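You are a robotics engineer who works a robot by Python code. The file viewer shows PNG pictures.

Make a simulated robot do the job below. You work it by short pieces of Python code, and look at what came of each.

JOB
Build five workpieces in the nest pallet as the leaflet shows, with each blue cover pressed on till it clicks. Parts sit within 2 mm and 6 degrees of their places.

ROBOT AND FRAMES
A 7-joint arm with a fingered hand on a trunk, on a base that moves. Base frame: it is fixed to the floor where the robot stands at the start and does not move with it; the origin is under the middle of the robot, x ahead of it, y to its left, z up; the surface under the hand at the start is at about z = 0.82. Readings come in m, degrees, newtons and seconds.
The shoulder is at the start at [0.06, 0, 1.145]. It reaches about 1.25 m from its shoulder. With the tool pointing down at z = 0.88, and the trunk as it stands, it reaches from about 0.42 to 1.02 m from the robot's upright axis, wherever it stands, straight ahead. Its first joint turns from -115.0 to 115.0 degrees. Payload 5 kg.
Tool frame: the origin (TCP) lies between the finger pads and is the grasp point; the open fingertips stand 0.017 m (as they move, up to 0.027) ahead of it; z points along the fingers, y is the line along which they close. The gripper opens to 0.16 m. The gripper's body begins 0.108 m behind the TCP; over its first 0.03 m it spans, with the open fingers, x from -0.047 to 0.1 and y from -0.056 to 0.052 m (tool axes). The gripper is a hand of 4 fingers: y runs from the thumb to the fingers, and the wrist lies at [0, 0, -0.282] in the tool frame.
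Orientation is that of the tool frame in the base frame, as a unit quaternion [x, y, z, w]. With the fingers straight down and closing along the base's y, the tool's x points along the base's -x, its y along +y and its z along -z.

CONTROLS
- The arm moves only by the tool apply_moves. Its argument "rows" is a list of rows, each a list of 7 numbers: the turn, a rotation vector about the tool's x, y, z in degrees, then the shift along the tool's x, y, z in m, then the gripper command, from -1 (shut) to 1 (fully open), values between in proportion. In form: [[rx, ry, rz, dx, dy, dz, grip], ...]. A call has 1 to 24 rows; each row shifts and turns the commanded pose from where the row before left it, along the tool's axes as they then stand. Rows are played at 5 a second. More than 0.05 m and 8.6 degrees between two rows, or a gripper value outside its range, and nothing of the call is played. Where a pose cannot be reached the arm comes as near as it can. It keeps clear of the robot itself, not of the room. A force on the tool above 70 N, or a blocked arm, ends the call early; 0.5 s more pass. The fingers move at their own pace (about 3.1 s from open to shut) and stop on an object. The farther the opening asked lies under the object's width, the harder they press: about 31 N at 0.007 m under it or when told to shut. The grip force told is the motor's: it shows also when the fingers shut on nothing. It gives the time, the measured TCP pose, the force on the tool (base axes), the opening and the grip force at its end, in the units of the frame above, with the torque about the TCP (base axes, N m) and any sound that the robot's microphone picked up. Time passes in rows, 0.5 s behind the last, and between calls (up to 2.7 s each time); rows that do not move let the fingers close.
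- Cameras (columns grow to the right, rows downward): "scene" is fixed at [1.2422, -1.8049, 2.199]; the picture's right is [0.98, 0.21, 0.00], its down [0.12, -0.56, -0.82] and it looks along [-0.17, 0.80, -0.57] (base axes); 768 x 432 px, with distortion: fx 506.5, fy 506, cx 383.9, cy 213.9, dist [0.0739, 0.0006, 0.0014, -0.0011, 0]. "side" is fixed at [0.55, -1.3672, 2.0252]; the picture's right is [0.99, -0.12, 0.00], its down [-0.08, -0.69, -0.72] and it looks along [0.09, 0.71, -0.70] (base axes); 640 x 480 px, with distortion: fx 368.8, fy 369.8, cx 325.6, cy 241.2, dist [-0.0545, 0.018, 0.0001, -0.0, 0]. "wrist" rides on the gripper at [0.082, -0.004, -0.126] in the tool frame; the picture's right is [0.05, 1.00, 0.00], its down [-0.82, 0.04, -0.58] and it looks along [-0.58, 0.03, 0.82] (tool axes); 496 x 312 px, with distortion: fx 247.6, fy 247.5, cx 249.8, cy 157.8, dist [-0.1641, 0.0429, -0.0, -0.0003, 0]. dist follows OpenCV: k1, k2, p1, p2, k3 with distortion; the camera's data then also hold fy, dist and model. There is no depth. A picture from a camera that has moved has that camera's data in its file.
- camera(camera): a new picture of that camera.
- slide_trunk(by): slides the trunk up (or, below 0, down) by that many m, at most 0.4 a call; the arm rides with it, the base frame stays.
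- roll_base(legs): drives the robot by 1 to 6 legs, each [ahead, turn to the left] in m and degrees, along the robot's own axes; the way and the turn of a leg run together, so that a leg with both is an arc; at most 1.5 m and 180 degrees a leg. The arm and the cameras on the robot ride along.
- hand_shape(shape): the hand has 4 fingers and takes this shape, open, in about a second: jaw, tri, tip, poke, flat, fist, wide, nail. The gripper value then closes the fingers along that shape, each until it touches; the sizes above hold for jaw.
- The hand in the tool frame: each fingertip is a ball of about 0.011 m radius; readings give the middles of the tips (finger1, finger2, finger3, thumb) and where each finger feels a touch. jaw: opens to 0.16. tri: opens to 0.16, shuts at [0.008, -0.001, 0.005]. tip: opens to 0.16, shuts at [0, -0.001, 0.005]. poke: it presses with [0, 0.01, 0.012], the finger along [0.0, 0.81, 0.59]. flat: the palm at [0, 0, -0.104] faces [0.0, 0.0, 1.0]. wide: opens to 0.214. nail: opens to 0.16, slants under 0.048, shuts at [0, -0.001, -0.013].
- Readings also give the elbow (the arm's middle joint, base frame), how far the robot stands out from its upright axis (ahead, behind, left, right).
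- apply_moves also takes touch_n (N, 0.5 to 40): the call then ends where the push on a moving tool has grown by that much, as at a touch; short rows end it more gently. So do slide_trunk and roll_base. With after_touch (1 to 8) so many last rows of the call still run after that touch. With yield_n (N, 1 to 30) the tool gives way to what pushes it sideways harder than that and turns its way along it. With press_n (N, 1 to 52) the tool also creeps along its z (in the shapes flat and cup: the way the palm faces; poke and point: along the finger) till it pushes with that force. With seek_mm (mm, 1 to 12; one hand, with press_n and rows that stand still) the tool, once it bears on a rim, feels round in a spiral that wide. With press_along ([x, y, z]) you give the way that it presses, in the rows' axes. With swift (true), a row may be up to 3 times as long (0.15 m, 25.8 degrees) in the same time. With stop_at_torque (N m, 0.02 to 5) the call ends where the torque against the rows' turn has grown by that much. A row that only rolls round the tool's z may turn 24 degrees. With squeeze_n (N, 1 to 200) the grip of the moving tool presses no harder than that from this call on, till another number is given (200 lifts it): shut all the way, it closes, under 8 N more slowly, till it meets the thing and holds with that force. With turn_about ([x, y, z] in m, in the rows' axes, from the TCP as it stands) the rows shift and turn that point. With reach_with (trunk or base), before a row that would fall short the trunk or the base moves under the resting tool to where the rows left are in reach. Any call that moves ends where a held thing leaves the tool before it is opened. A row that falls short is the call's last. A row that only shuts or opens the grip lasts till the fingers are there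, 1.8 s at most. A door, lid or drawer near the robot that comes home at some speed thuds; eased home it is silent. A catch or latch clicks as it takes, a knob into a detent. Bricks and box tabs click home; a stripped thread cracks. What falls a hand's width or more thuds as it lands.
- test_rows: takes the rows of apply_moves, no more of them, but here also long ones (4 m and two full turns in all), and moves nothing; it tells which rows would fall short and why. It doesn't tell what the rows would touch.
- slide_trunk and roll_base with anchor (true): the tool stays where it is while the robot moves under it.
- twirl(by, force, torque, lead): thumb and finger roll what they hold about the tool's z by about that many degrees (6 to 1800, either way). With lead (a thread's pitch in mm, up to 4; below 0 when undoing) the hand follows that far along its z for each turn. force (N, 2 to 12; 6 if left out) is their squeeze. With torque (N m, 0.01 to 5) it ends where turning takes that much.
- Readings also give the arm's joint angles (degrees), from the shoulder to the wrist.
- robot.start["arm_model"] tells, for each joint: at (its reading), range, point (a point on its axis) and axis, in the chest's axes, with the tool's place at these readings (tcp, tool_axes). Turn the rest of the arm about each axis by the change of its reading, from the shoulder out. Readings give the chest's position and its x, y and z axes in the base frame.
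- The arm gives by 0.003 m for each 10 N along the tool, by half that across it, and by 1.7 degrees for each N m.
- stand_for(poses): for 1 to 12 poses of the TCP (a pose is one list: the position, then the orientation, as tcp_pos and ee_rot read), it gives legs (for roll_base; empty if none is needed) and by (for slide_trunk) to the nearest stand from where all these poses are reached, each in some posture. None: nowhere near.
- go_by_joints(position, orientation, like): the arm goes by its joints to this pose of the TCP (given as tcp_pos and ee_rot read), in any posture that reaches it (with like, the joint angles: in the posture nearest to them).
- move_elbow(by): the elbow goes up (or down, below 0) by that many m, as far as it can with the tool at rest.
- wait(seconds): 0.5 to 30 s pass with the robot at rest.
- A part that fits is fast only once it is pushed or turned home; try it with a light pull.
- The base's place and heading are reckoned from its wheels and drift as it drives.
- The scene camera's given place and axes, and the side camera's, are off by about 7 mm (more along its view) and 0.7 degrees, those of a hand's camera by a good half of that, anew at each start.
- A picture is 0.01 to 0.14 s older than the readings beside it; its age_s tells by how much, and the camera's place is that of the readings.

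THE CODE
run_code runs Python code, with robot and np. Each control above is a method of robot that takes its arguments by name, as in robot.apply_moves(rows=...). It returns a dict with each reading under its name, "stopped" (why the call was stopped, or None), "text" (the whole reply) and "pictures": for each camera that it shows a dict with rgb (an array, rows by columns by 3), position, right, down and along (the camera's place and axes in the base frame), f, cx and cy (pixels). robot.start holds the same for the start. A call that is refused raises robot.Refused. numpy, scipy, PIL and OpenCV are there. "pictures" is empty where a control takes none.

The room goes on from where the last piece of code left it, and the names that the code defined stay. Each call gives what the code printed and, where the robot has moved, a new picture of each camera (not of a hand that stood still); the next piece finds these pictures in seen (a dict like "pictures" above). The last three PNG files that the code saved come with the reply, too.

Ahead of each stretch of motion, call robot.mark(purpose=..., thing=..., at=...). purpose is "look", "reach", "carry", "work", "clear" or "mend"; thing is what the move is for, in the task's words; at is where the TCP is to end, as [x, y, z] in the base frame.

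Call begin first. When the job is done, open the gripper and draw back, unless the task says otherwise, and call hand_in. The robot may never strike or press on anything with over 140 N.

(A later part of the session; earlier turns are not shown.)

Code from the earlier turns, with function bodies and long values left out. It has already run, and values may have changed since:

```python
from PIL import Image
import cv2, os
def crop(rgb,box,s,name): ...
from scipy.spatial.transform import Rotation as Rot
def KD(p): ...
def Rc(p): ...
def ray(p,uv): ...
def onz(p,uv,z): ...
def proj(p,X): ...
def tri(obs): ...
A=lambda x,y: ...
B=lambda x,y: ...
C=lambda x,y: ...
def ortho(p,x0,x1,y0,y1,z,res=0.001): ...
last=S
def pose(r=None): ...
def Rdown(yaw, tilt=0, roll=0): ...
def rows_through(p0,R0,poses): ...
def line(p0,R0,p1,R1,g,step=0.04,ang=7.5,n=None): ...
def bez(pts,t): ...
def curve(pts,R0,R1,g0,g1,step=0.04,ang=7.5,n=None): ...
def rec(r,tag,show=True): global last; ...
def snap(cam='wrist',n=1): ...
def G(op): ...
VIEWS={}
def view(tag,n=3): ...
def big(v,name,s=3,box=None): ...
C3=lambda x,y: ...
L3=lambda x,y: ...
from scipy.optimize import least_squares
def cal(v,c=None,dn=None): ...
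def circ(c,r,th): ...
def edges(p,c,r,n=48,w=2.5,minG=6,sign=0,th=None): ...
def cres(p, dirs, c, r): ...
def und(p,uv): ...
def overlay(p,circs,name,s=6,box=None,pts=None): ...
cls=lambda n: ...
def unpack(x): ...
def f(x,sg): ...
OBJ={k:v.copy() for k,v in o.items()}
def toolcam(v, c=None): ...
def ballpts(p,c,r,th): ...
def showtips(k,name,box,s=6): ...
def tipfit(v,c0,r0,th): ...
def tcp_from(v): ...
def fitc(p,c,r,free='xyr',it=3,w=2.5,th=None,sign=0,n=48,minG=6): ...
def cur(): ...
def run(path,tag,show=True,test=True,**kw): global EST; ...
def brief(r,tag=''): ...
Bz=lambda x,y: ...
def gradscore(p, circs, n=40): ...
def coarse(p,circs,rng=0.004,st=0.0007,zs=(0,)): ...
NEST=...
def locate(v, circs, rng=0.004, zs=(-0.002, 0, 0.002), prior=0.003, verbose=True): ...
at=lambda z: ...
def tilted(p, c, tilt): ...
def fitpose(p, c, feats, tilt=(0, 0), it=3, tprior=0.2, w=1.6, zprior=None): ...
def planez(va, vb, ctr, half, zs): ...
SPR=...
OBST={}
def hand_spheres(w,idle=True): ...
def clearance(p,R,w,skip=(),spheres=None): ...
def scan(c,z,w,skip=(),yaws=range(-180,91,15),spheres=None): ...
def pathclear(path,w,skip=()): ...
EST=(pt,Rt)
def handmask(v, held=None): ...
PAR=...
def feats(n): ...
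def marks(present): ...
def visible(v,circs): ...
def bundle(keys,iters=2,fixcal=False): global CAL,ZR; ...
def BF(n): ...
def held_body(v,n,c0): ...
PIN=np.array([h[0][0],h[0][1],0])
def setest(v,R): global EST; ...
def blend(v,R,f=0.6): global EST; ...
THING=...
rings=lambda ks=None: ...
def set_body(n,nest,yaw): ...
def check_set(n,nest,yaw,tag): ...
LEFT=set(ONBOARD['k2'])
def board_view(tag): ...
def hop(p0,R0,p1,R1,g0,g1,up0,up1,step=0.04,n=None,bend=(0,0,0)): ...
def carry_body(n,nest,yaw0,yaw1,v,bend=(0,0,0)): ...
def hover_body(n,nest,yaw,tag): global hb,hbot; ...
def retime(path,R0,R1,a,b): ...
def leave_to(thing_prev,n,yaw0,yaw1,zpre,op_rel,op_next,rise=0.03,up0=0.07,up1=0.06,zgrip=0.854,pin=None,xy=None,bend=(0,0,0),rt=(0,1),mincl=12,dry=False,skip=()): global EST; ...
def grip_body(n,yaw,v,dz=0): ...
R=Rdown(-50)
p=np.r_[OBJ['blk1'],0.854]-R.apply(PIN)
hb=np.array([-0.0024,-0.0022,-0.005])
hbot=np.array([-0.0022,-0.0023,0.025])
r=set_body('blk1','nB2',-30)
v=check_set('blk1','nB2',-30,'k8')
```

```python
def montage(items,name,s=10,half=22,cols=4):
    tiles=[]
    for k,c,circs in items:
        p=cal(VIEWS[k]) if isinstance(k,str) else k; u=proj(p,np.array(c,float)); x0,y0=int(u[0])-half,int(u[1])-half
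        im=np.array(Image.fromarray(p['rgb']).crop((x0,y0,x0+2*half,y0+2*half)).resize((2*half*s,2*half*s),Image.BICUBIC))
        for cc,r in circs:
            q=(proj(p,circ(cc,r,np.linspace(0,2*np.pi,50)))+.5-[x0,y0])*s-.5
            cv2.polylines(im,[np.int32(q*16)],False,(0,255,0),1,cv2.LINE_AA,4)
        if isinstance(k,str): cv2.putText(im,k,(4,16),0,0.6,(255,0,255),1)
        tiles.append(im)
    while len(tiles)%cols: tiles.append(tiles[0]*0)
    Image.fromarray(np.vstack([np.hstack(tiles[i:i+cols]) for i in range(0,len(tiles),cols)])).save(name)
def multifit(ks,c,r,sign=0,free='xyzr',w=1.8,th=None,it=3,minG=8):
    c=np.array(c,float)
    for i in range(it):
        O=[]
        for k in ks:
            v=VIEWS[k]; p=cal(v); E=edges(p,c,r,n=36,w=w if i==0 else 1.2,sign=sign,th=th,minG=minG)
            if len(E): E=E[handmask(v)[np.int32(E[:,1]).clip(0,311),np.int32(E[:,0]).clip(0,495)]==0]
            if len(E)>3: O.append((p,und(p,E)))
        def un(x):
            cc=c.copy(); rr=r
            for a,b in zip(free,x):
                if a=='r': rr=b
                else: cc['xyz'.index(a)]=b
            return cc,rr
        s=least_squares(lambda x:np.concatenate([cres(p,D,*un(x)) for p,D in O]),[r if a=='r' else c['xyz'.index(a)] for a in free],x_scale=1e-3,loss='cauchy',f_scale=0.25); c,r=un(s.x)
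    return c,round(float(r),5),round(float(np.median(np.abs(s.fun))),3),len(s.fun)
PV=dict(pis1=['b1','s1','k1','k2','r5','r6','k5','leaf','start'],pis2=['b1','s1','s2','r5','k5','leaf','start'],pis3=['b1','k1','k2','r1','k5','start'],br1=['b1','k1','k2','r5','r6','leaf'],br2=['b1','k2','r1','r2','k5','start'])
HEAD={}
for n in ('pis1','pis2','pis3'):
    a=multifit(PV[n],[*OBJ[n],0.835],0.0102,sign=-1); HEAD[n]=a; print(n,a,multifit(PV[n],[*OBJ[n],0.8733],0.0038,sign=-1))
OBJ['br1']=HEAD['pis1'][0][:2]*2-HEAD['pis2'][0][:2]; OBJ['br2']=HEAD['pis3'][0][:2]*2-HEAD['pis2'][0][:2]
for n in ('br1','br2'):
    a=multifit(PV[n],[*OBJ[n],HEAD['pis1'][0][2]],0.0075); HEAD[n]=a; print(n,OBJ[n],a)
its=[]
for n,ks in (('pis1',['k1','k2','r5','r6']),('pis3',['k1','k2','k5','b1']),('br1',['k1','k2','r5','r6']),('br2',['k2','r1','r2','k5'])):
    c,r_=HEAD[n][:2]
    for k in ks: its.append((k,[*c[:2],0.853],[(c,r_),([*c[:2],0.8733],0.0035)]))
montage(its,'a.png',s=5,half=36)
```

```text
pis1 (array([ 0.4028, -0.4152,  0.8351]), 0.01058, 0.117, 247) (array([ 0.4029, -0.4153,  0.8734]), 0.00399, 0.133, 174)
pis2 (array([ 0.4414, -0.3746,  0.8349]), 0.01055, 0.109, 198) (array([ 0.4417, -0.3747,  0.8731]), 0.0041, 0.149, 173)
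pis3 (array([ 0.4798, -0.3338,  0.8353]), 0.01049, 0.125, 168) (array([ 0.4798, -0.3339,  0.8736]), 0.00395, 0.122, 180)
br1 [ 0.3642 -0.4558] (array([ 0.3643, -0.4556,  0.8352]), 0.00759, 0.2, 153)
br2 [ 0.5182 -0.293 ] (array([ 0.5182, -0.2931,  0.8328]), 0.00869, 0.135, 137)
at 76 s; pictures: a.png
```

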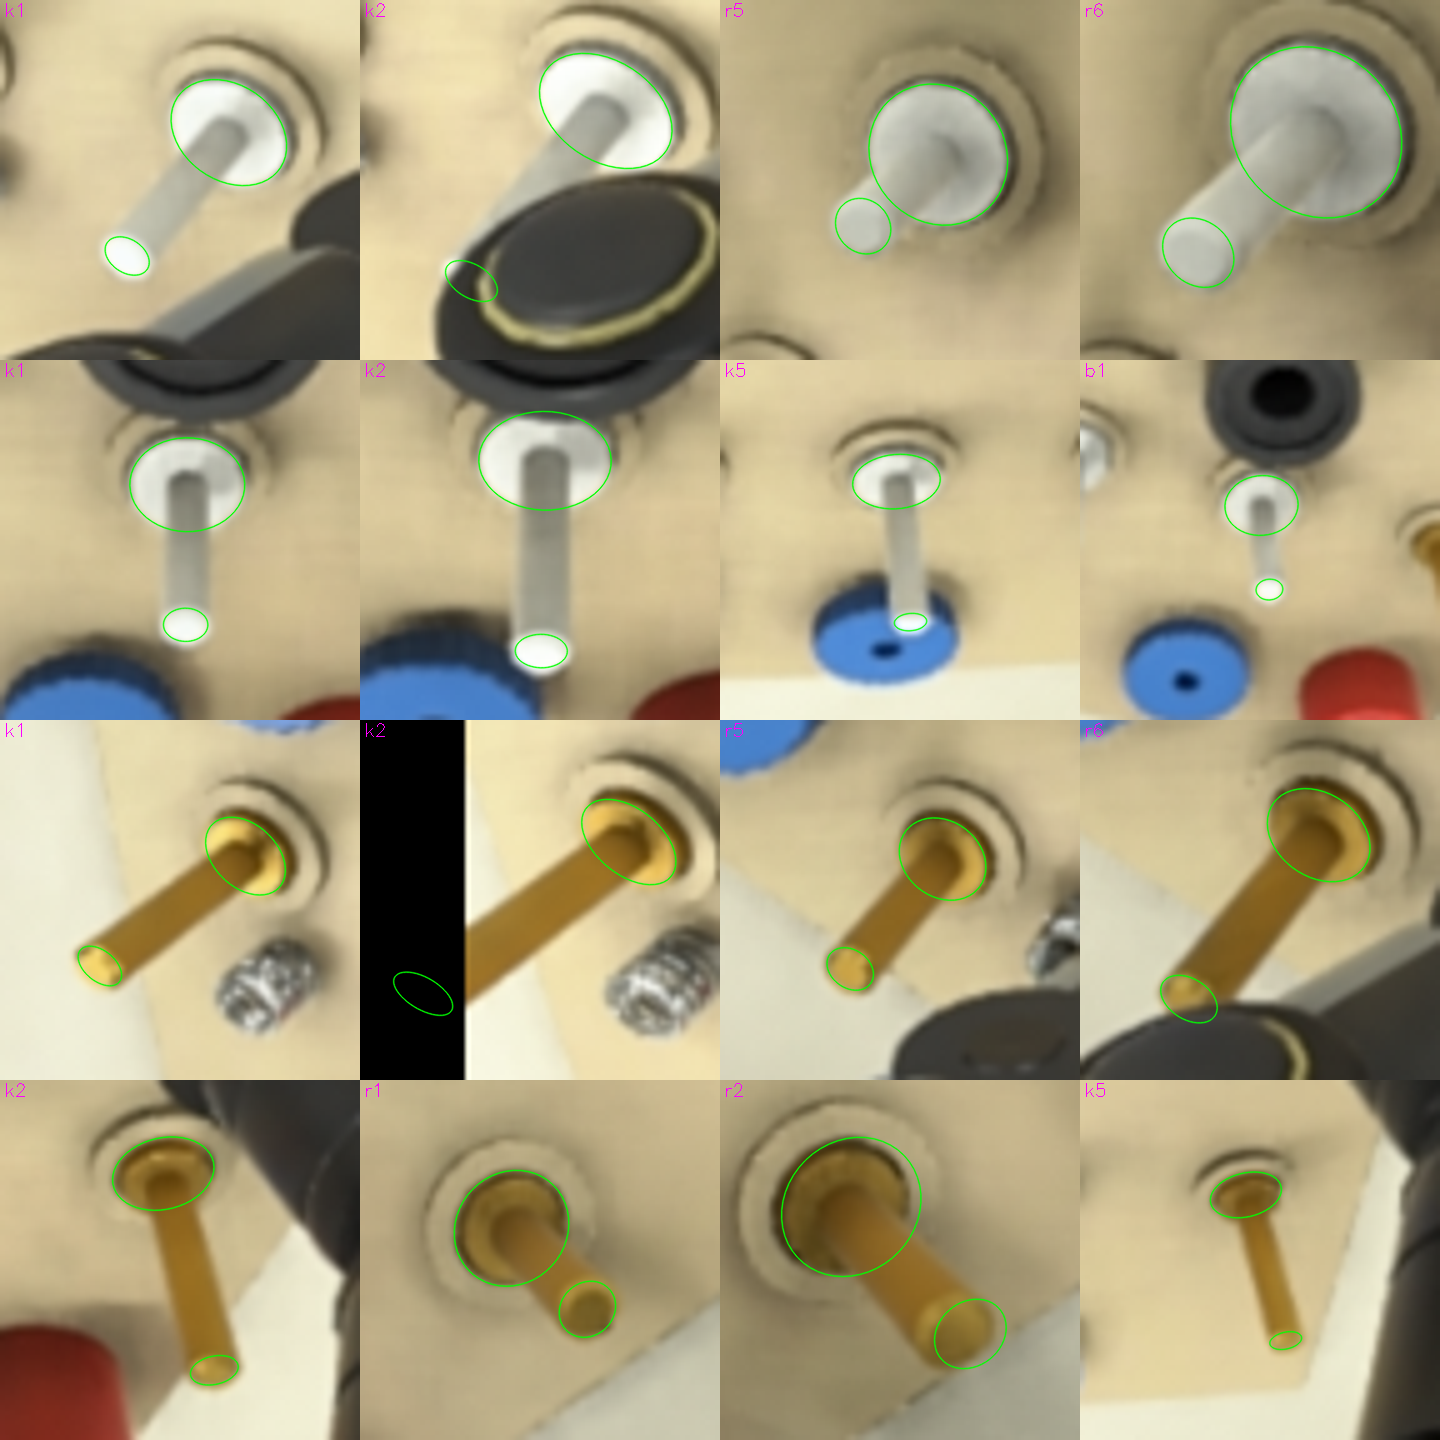

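```python
OBJ['pis1']=np.array([0.4028,-0.4152]);OBJ['pis2']=np.array([0.4414,-0.3746]);OBJ['pis3']=np.array([0.4798,-0.3338]);OBJ['br1']=np.array([0.3643,-0.4557]);OBJ['br2']=np.array([0.5182,-0.2931])
OBST['blk1']=[(NEST['nB2'],0.020,0.864)]
for n in ('pis1','pis2','pis3','br1','br2'): OBST[n]=[(OBJ[n],0.004,0.8735),(OBJ[n],0.015,0.835)]
for n in SPR: OBST[n]=[(OBJ[n],0.007,0.846)]
for n in ('pis3','pis2','pis1','br2','br1'): print(n,scan(OBJ[n],0.872,0.02,(n,),range(-90,46,10)))
BODY=dict(nS='silver',nR1='red1',nR2='red2',nB1='blk2',nB2='blk1')
for k in ('nR1','nS','nR2','nB1','nB2'):
    print(k,scan(NEST[k],0.883,0.016,(BODY[k],),range(-90,46,10))); OBST['x'+k]=[(NEST[k],0.004,0.884)]
for k in NEST: del OBST['x'+k]
# bore floor from the empty silver body
p=cal(VIEWS['s1']); c=[*OBJ['silver'],0.8583]
montage([(k,[*cc,zt-0.01],[([*cc,zt-d],0.0108) for d in (0.00475,0.026)]) for k,cc,zt in (('s1',OBJ['silver'],0.8583),('b1',OBJ['silver'],0.8583),('r1',OBJ['red1'],0.8583),('k3',NEST['nS'],0.8637))],'a.png',s=8,half=36,cols=2)
```

```text
pis3 -90:24 -80:19 -70:15 -60:11 -50:9 -40:9 -30:10 -20:12 -10:11 0:16 10:16 20:11 30:12 40:15
pis2 -90:16 -80:15 -70:7 -60:-10br2 -50:2br2 -40:9 -30:-9br2 -20:0br2 -10:16 0:15 10:15 20:16 30:16 40:15
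pis1 -90:11 -80:10 -70:6 -60:-10pis3 -50:3pis3 -40:9 -30:-9pis3 -20:1pis3 -10:11 0:16 10:16 20:11 30:12 40:18
br2 -90:24 -80:19 -70:15 -60:11 -50:9 -40:9 -30:10 -20:14 -10:18 0:23 10:28 20:25 30:24 40:27
br1 -90:14 -80:15 -70:6 -60:-10pis2 -50:3pis2 -40:8 -30:-10pis2 -20:1pis2 -10:15 0:13 10:5stand 20:-3stand 30:-9stand 40:-13stand
nR1 -90:-28panel -80:-18panel -70:-5panel -60:8 -50:20 -40:24 -30:26 -20:26 -10:26 0:26 10:22 20:11 30:4blk1 40:3blk1
nS -90:5blk2 -80:3blk2 -70:4blk2 -60:9 -50:4blk2 -40:3blk2 -30:5red2 -20:3red2 -10:3red2 0:8 10:3red2 20:3red2 30:4red2 40:12
nR2 -90:5blk1 -80:3blk1 -70:4blk1 -60:9 -50:4blk1 -40:3blk1 -30:5blk1 -20:13 -10:25 0:24 10:25 20:26 30:26 40:26
nB1 -90:-5panel -80:2xnR1 -70:4red1 -60:9 -50:4red1 -40:2xnR1 -30:5blk1 -20:3blk1 -10:3blk1 0:8 10:3blk1 20:3blk1 30:4red2 40:-0xnR2
nB2 -90:5red1 -80:14 -70:23 -60:22 -50:23 -40:24 -30:26 -20:26 -10:25 0:24 10:25 20:26 30:26 40:26
at 76 s; pictures: a.png
```

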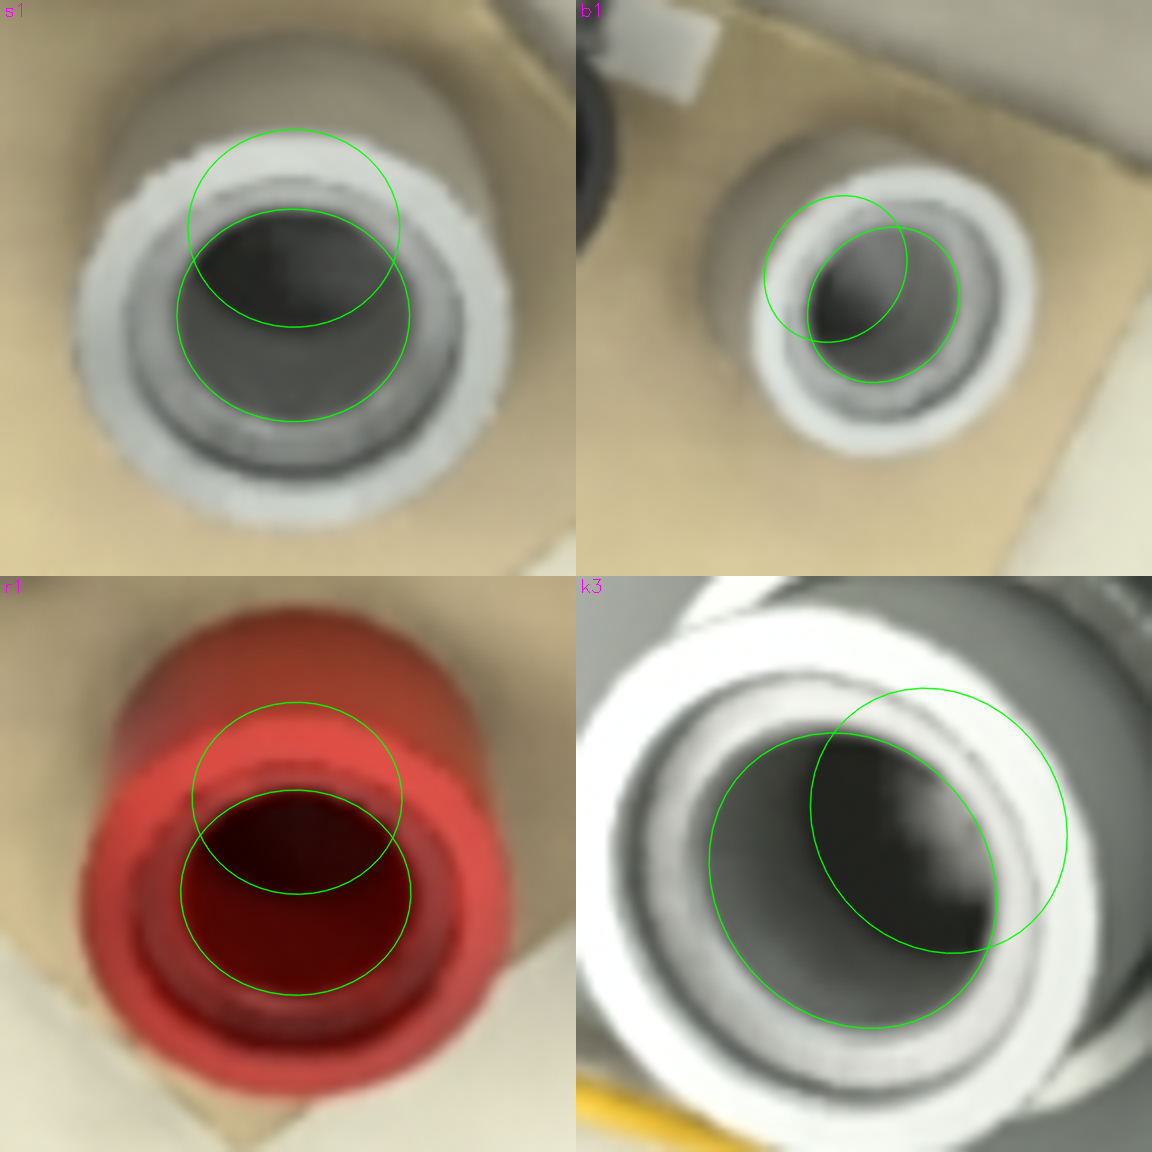

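```python
PINR=np.array([-0.0005,-0.0018,0])
blend(VIEWS['k8'],Rdown(-30))
r=leave_to('black body','pis3',-30,0,0.905,0.050,0.020,up0=0.05,up1=0.05,zgrip=0.872,pin=PINR,bend=(-0.04,0.03,0))
def marks(present):
    L=[([*OBJ[n],PAR[z]],PAR[r],s) for n in present if n in OBJ for z,r,s,w in feats(n) if n[:2] not in('pi','br')]
    L+=[([*OBJ[n],0.8351],0.01054,-1) for n in present if n.startswith('pis')]
    return L
v=board_view('q1'); setest(v,Rdown(0)); big(v,'a.png',5,(110,20,400,220))
ft=last['fingertips']; print(tipfit(v,ft[3],0.0125,np.radians(np.linspace(-100,30,30))),tipfit(v,ft[1],0.0105,np.radians(np.linspace(150,265,30))))
```

```text
12 ['34', '45', '49', '57', '59', '61', '65', '79', '55', '46', '37', '20']
release | time: 77.9 ; tcp_pos: [0.7159, 0.0476, 0.8888] ; ee_rot: [0.261, 0.965, 0.002, 0.002] ; wrist_force: [0.2, 0.1, -0.1] ; wrist_torque: [-0.02, -0.04, 0.03] ; opening: 0.0515 ; grip_force: 0.2 ; fingertips: [[0.0303, 0.1252, -0.0154], [0.0002, 0.0345, 0.0069], [-0.0299, 0.1234, -0.0147], [0.0, -0.0381, 0.0037]]
above pis3 | time: 80.9 ; tcp_pos: [0.4754, -0.3321, 0.9031] ; ee_rot: [0.002, 1.0, 0.0, -0.002] ; wrist_force: [-0.3, 0.1, 0.7] ; wrist_torque: [0.01, 0.0, 0.0] ; opening: 0.0191 ; grip_force: 0.0 ; fingertips: [[0.0301, 0.1213, -0.0113], [-0.0001, 0.0192, 0.006], [-0.0294, 0.1253, -0.0153], [-0.0008, -0.0228, 0.0031]]
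q1 cam [ 0.3939 -0.3343  1.0312] camT [ 0.082  -0.0025 -0.1278]
dn mm [ 0.8326 -0.2897 -0.4707] med 0.159 inl 211 / 230 sd [0.034  0.0313 0.1044]
tcp [ 0.4763 -0.3307  0.9044] miss mm [-2.9968  1.2926 -0.5528] rot err [ 0.0273  0.1989 -0.1246]
(array([ 0.0003, -0.0241,  0.0031]), np.float64(0.01296630876959898), np.float64(0.22389051059542103)) (array([0.0001, 0.0191, 0.006 ]), np.float64(0.01051415919876727), np.float64(0.20835333817501))
at 81 s; pictures: scene, wrist, side, a.png
```

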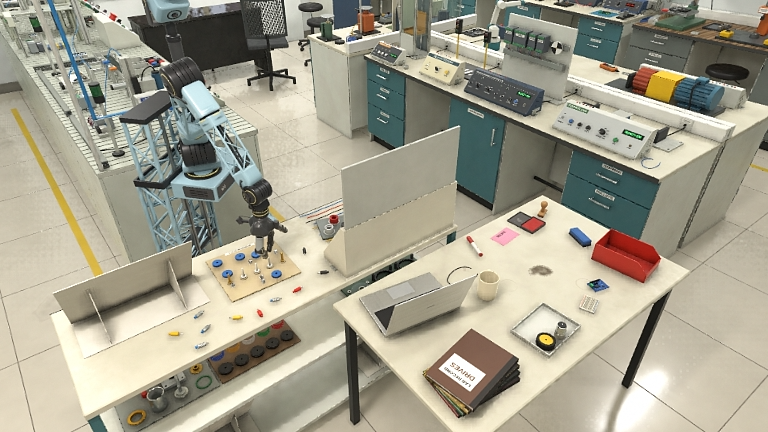

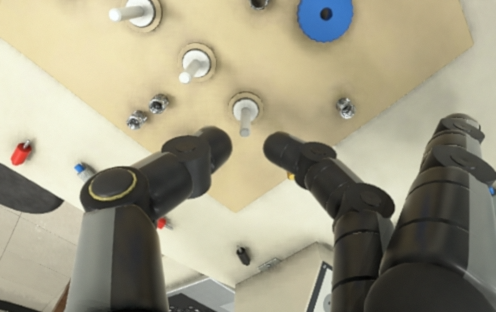

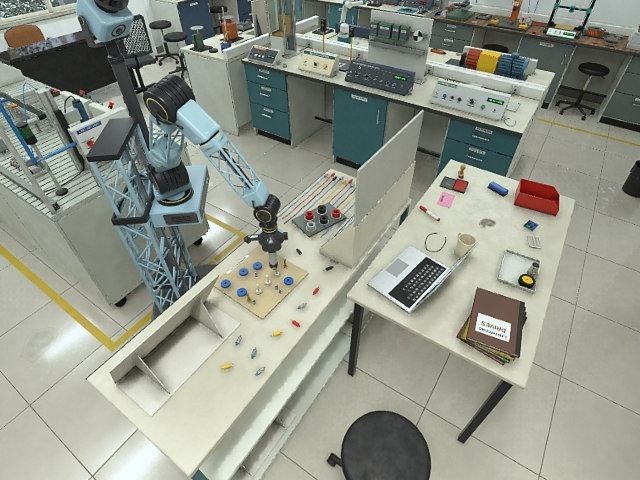

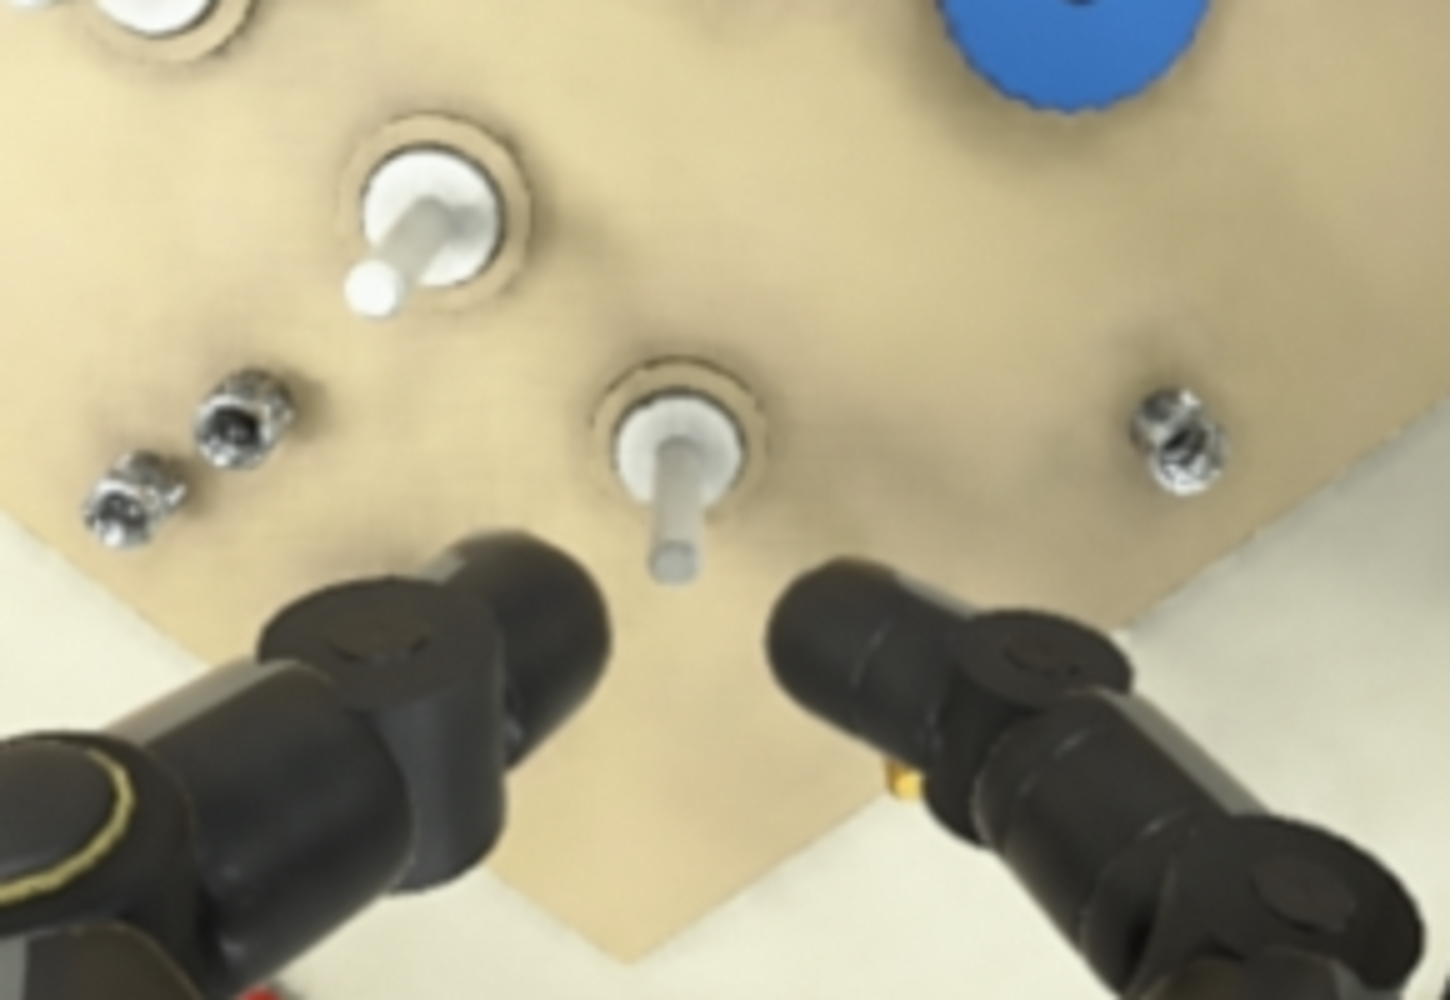

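```python
PINR=np.array([0.0002,-0.0013,0]); ZROD=0.8734
def down_to(n,yaw,z,op,pin,zmid):
    R=Rdown(yaw); pt=EST[0]; p=np.r_[OBJ[n],z]-R.apply(pin)
    return run(curve([pt,[p[0],p[1],zmid],p],R,R,G(op),G(op),n=3),'down '+n)
r=down_to('pis3',0,0.8725,0.020,PINR,0.895)
v=board_view('q2'); pt,Rt=setest(v,Rdown(0)); print('rod in tool',Rt.inv().apply(np.r_[OBJ['pis3'],ZROD]-pt)); big(v,'a.png',8,(170,80,330,190))
```

```text
down pis3 | time: 82.0 ; tcp_pos: [0.4788, -0.333, 0.8721] ; ee_rot: [0.002, 1.0, -0.001, -0.002] ; wrist_force: [0.0, -0.1, -0.5] ; wrist_torque: [0.0, 0.0, -0.01] ; opening: 0.0208 ; grip_force: 0.1 ; fingertips: [[0.0294, 0.1231, -0.0126], [-0.0002, 0.021, 0.0065], [-0.0294, 0.1253, -0.0153], [-0.0008, -0.0228, 0.0031]]
q2 cam [ 0.3986 -0.3354  0.9994] camT [ 0.0807 -0.003  -0.127 ]
dn mm [ 0.3982 -0.6639 -0.0042] med 0.224 inl 186 / 226 sd [0.0316 0.0298 0.0961]
tcp [ 0.4803 -0.3323  0.873 ] miss mm [0.3311 0.1824 0.4564] rot err [-0.0474  0.306  -0.1047]
rod in tool [ 0.0005 -0.0015 -0.0004]
at 82 s; pictures: scene, wrist, side, a.png
```

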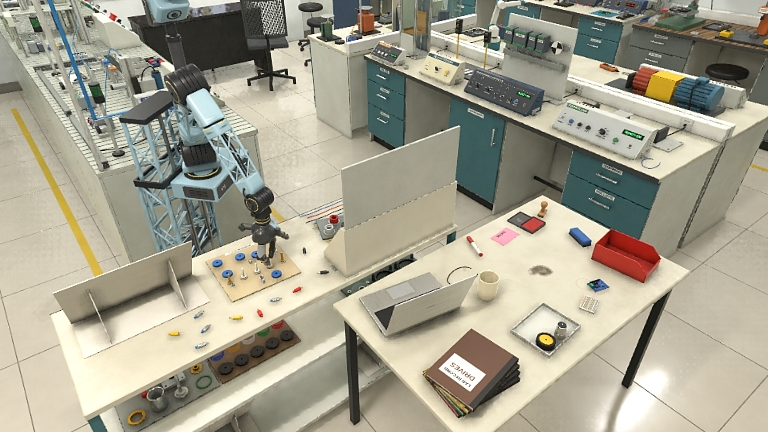

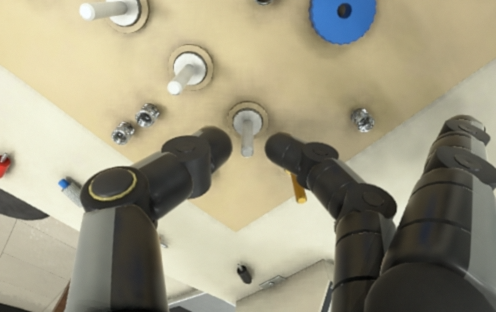

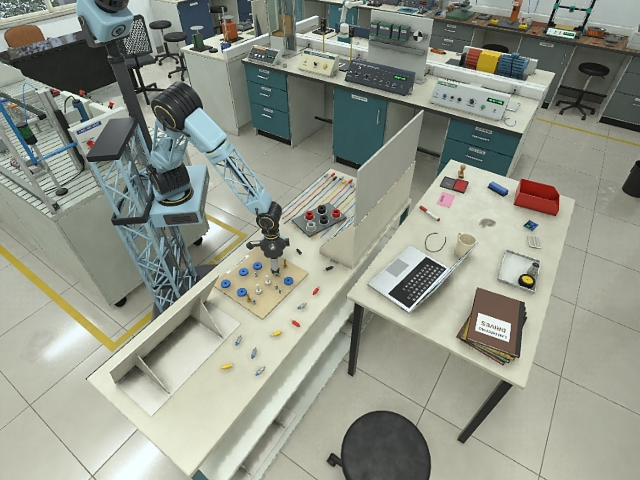

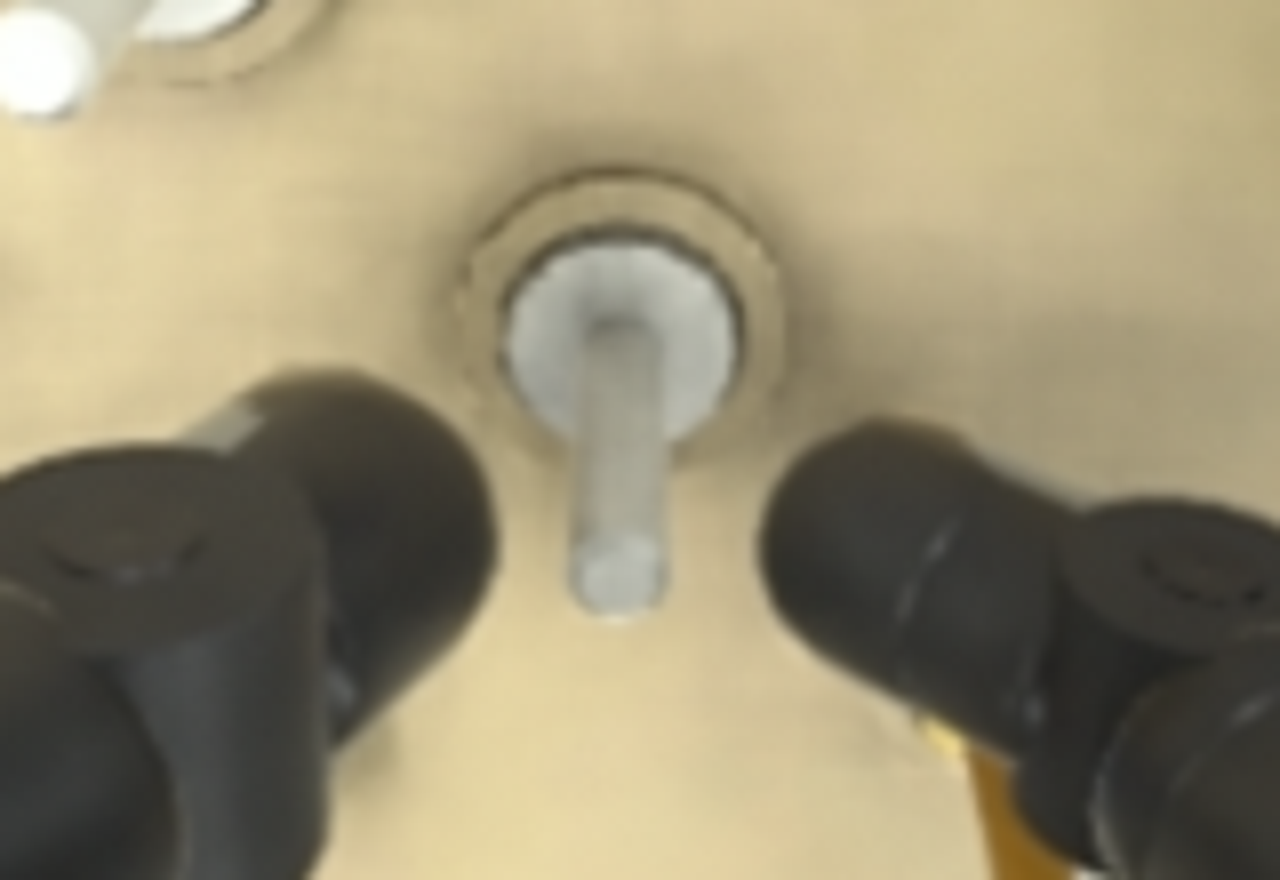

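```python
R=Rdown(0); p=EST[0]+[0,0,-0.001]
r=run([(p,R,G(0.02)),(p,R,-1)],'grip pis3',squeeze_n=8)
LEFT.discard('pis3'); v=board_view('q3'); pt,Rt=setest(v,R); big(v,'a.png',8,(170,80,330,190))
print(fitc(cal(v),[*OBJ['pis3'],0.8351],0.01054,free='xy',sign=-1,w=1.5)[:4])
```

```text
grip pis3 | time: 83.6 ; tcp_pos: [0.4791, -0.3324, 0.8717] ; ee_rot: [0.002, 1.0, 0.0, -0.002] ; wrist_force: [-0.1, -0.4, -0.7] ; wrist_torque: [0.03, -0.01, -0.04] ; opening: 0.0052 ; grip_force: 8.1 ; fingertips: [[0.0301, 0.1059, 0.0003], [-0.0005, 0.0109, 0.006], [-0.03, 0.1127, -0.0059], [0.0004, -0.0143, 0.0036]] ; touch: [-, [0.0, 0.003, 0.0062], -, [-0.0012, -0.0048, 0.0032]]
q3 cam [ 0.3988 -0.3365  0.9985] camT [ 0.0808 -0.0044 -0.1265]
dn mm [ 0.3262  0.4606 -0.1702] med 0.174 inl 132 / 166 sd [0.0293 0.0303 0.0885]
tcp [ 0.4805 -0.3325  0.8719] miss mm [ 0.1249 -0.1423 -0.0729] rot err [-0.0866  0.309  -0.1611]
(array([ 0.4799, -0.3345,  0.8351]), 0.01054, 0.10645933533539571, 39)
at 84 s; pictures: scene, wrist, side, a.png
```

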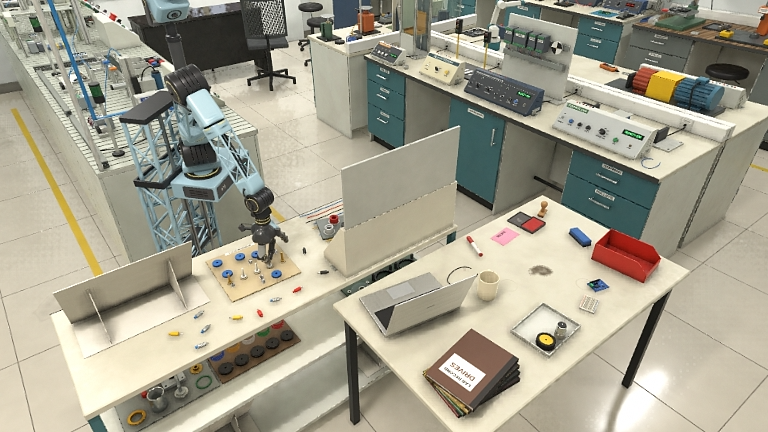

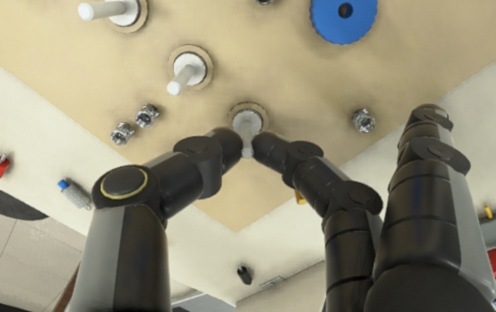

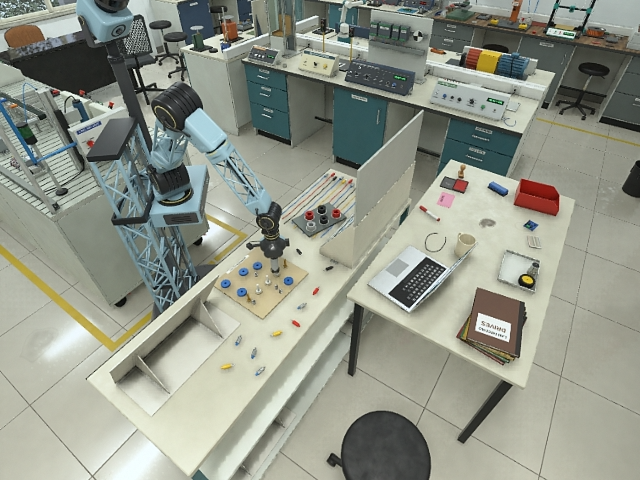

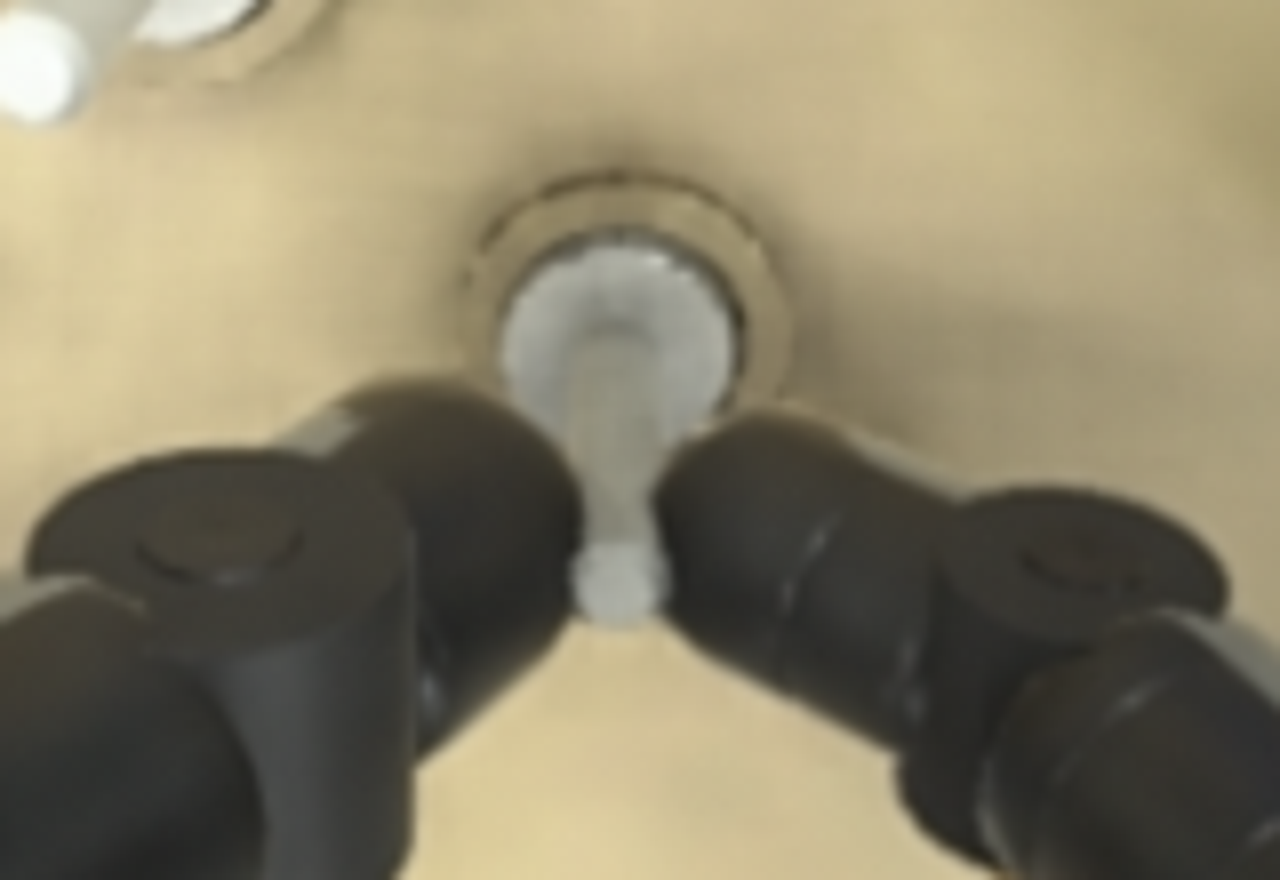

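```python
p0,R0=EST; ZHEAD=0.8351-p0[2]; print(ZHEAD)
robot.mark(purpose='carry',thing='silver piston',at=[0.785,0.005,0.883])
r=run([(p0+[0,0,d],R0,-1) for d in (0.005,0.015,0.035,0.055)],'lift pis3')
v=view('q4'); big(v,'a.png',10,(190,85,310,185))
def held_piston(v,n,zh,c0=(0.0005,-0.002),show=None):
    t=toolcam(v); rh=0.0104 if n.startswith('pis') else 0.0076
    th=np.radians(np.linspace(-105,105,40))
    best=max(((gs(t,[c0[0]+dx,c0[1]+dy,zh],rh,th),dx,dy) for dx in np.arange(-0.004,0.0041,0.0005) for dy in np.arange(-0.005,0.0051,0.0005)))
    a=fitc(t,[c0[0]+best[1],c0[1]+best[2],zh],rh,free='xy',w=1.3,th=th)
    b=fitc(t,a[0],rh,free='xyr',w=1.3,th=th)
    print('head',a[:4],'free r',b[:3])
    if show: overlay(t,[(a[0],rh),(a[0]+[0,0,0.007],rh)],show,12,(205,85,295,175),pts=a[4])
    return a[0]
def gs(p,c,r,th):
    img=p['rgbf']; u=proj(p,circ(c,r,th)); u0=proj(p,np.array(c,float)); N=u-u0; N/=np.linalg.norm(N,axis=1,keepdims=True)
    a=cv2.remap(img,*[np.float32(q[None]) for q in (u+N*0.7).T],cv2.INTER_LINEAR)[0]; b=cv2.remap(img,*[np.float32(q[None]) for q in (u-N*0.7).T],cv2.INTER_LINEAR)[0]
    return np.sqrt(np.linalg.norm(a-b,axis=1)).sum()
hh=held_piston(v,'pis3',-ZHEAD,show='b.png')
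```

```text
-0.03678355996284155
lift pis3 | time: 85.0 ; tcp_pos: [0.4798, -0.3334, 0.9272] ; ee_rot: [0.002, 1.0, -0.001, -0.002] ; wrist_force: [0.7, 0.1, 0.1] ; wrist_torque: [0.01, -0.01, -0.01] ; opening: 0.0053 ; grip_force: 8.2 ; fingertips: [[0.0298, 0.1035, 0.0018], [-0.0005, 0.0109, 0.006], [-0.0304, 0.0939, 0.0038], [0.0004, -0.0152, 0.0035]] ; touch: [-, [0.0009, 0.0031, 0.0049], -, [-0.0002, -0.0042, 0.0042]]
q4 cam [ 0.4006 -0.3353  1.0539] camT [ 0.0797 -0.0025 -0.1264]
head (array([-0.0004, -0.0035,  0.0368]), 0.0104, 0.2616799127962398, 37) free r (array([-0.0006, -0.0036,  0.0368]), np.float64(0.010592169155183732), 0.19355627981761175)
at 85 s; pictures: scene, wrist, side, a.png, b.png
```

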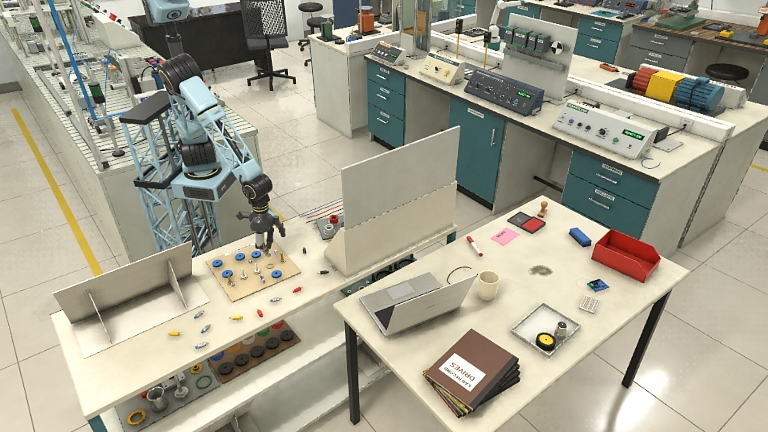

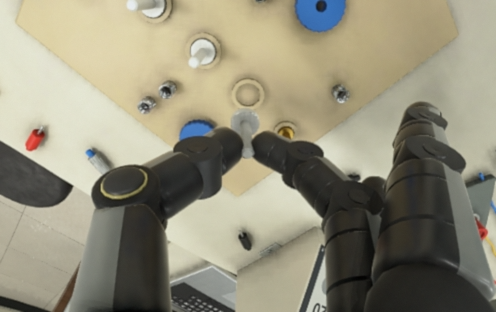

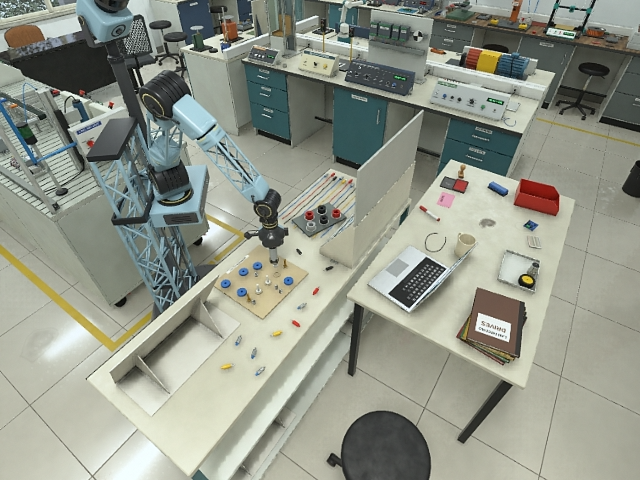

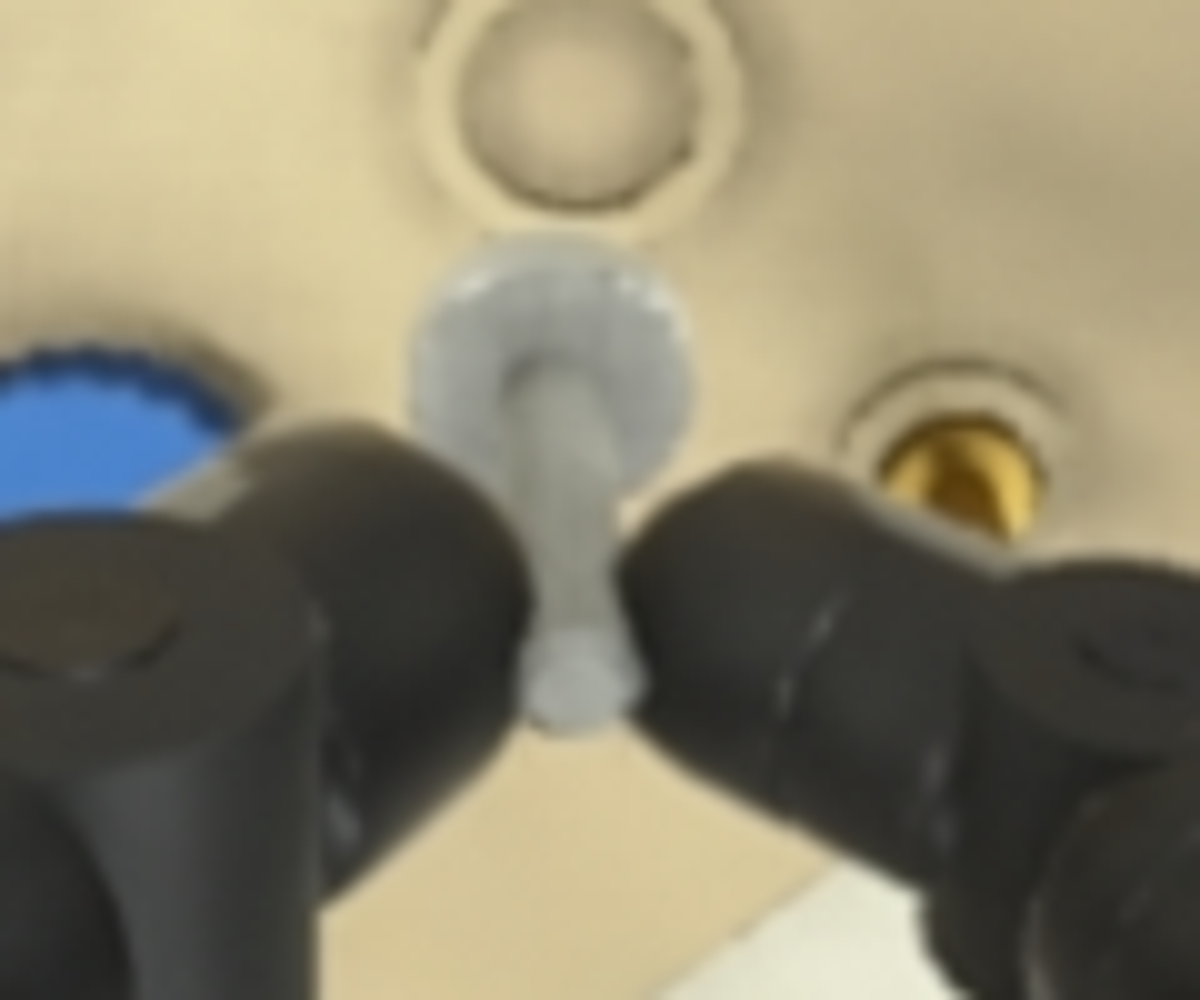

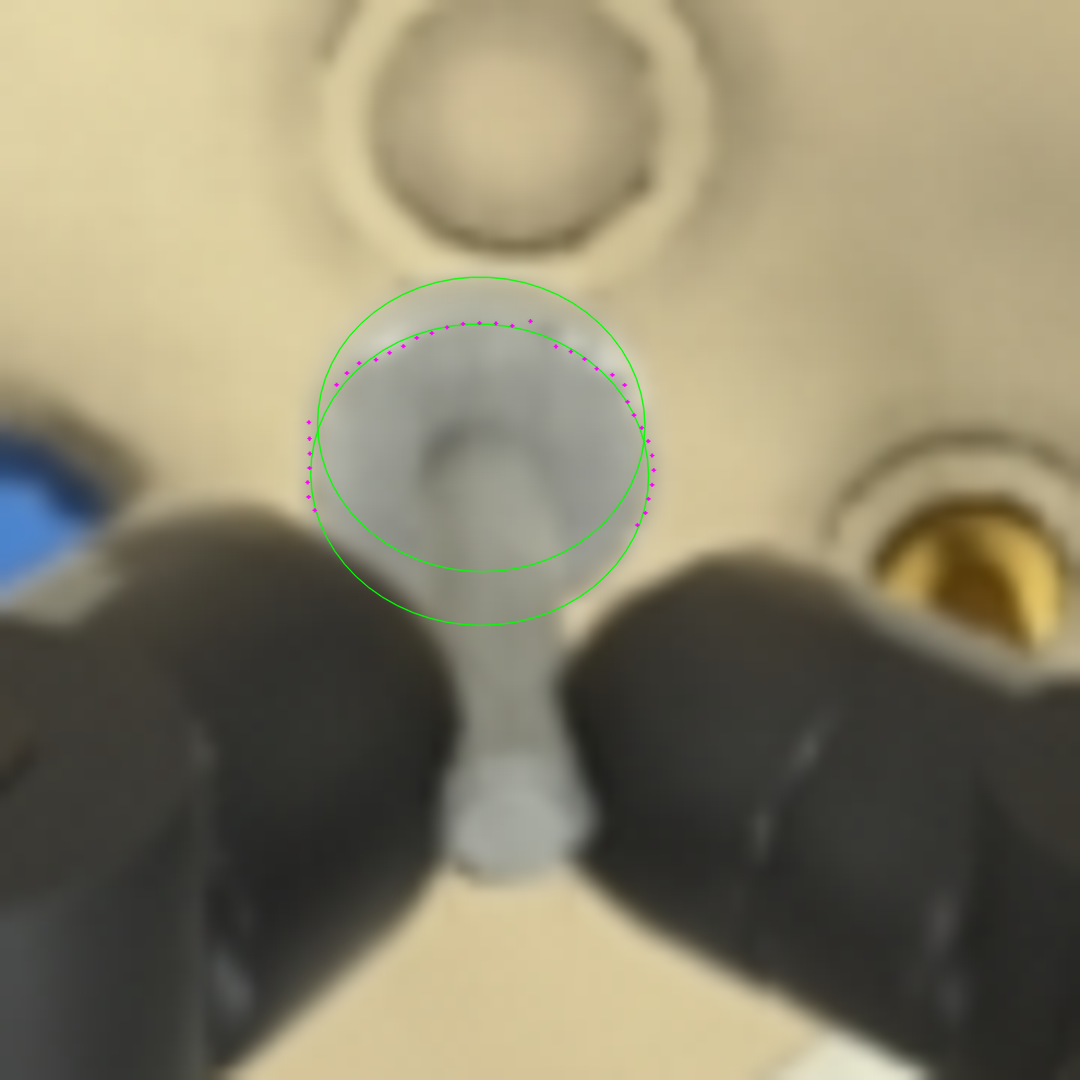

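```python
t=toolcam(v)
def rodtop(v,z,c0=(0.0003,-0.001)):
    t=toolcam(v); a=fitc(t,[*c0,z],0.0036,free='xy',w=1.5,n=24,minG=4); return a[0]
print(onz(t,(247.4,153.0),-0.0015),rodtop(v,-0.0015),rodtop(VIEWS['q3'],-0.0015),rodtop(VIEWS['q2'],-0.0004))
print(held_piston(VIEWS['q2'],'pis3',0.0379),held_piston(VIEWS['q3'],'pis3',0.0368))
ROLL=4.0
def Rp(yaw,roll=None):
    a=np.radians(ROLL if roll is None else roll)
    return Rdown(yaw)*Rot.from_rotvec([-a,0,0])
print(Rp(0).apply([0,-np.sin(np.radians(4)),np.cos(np.radians(4))]))
ZTOP=0.8637
BC={k:NEST[k].copy() for k in NEST}   # body centres
def carry_to(n,target,R,p,bend=(0,0,0),up0=0.03,up1=0.04,w=0.01,pre=0.016,at=None,lift=(),skip=()):
    p0,R0=EST; e=p+[0,0,pre]; path=[(p0+[0,0,d],R0,-1) for d in lift]; b=path[-1][0] if lift else p0
    mid=hop(b,R0,e,R,-1,-1,up0,up1,bend=bend)
    path+=mid+[(p+[0,0,pre*0.3],R,-1),(p,R,-1)]
    cl=pathclear(path,w,(n,*NEST,*skip)); print(len(path),[f'{q[2]:.3f}' for q,Q,g in path],cl); assert min(map(float,cl[max(len(lift)-1,0):]))>5
    robot.mark(purpose='carry',thing=THING[n],at=list(map(float,p if at is None else at)))
    return run(path,'carry '+n)
hbotp=hh+np.array([0,-0.0004,0.007])
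locate(v,visible(v,marks(LEFT))); blend(v,Rdown(0))
R=Rp(0); p=np.r_[BC['nR1'],ZTOP+0.004]-R.apply(hbotp)
r=carry_to('pis3','nR1',R,p,bend=(-0.08,0.05,0),up0=0.02,up1=0.03,at=p-[0,0,0.029])
v=view('q5'); big(v,'a.png',5,(110,0,400,200))
```

```text
[ 0.     -0.0012 -0.0015] [ 0.0005 -0.0012 -0.0015] [ 0.0005 -0.0014 -0.0015] [ 0.0005 -0.0011 -0.0004]
head (array([ 0.0005, -0.0016,  0.0379]), 0.0104, 0.14708483409468215, 40) free r (array([ 0.0005, -0.0016,  0.0379]), np.float64(0.010400958009614812), 0.14739785536638156)
head (array([ 0.0006, -0.0019,  0.0368]), 0.0104, 0.12466902071348103, 40) free r (array([ 0.0004, -0.0019,  0.0368]), np.float64(0.01055624266361342), 0.07256685056341175)
[ 0.0005 -0.0016  0.0379] [ 0.0006 -0.0019  0.0368]
[ 0. -0. -1.]
dn mm [-0.7654 -0.1118  0.1346] med 0.133 inl 161 / 173 sd [0.0346 0.0337 0.1242]
14 ['0.939', '0.943', '0.946', '0.948', '0.949', '0.950', '0.950', '0.949', '0.948', '0.946', '0.942', '0.928', '0.916', '0.912'] ['53', '52', '65', '86', '74', '73', '71', '68', '68', '63', '61', '44', '33', '28']
carry pis3 | time: 88.2 ; tcp_pos: [0.7847, 0.0051, 0.9121] ; ee_rot: [0.002, 0.999, 0.034, 0.002] ; wrist_force: [-0.6, 0.2, -0.2] ; wrist_torque: [0.01, 0.0, 0.0] ; opening: 0.0053 ; grip_force: 8.1 ; fingertips: [[0.0299, 0.1026, 0.0023], [-0.0005, 0.0109, 0.006], [-0.0304, 0.0939, 0.0038], [0.0004, -0.0152, 0.0035]] ; touch: [-, [0.0001, 0.0026, 0.0053], -, [0.0, -0.0048, 0.0043]]
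q5 cam [ 0.7036 -0.0063  1.0381] camT [ 0.0806 -0.0031 -0.1268]
at 88 s; pictures: scene, wrist, side, a.png
```

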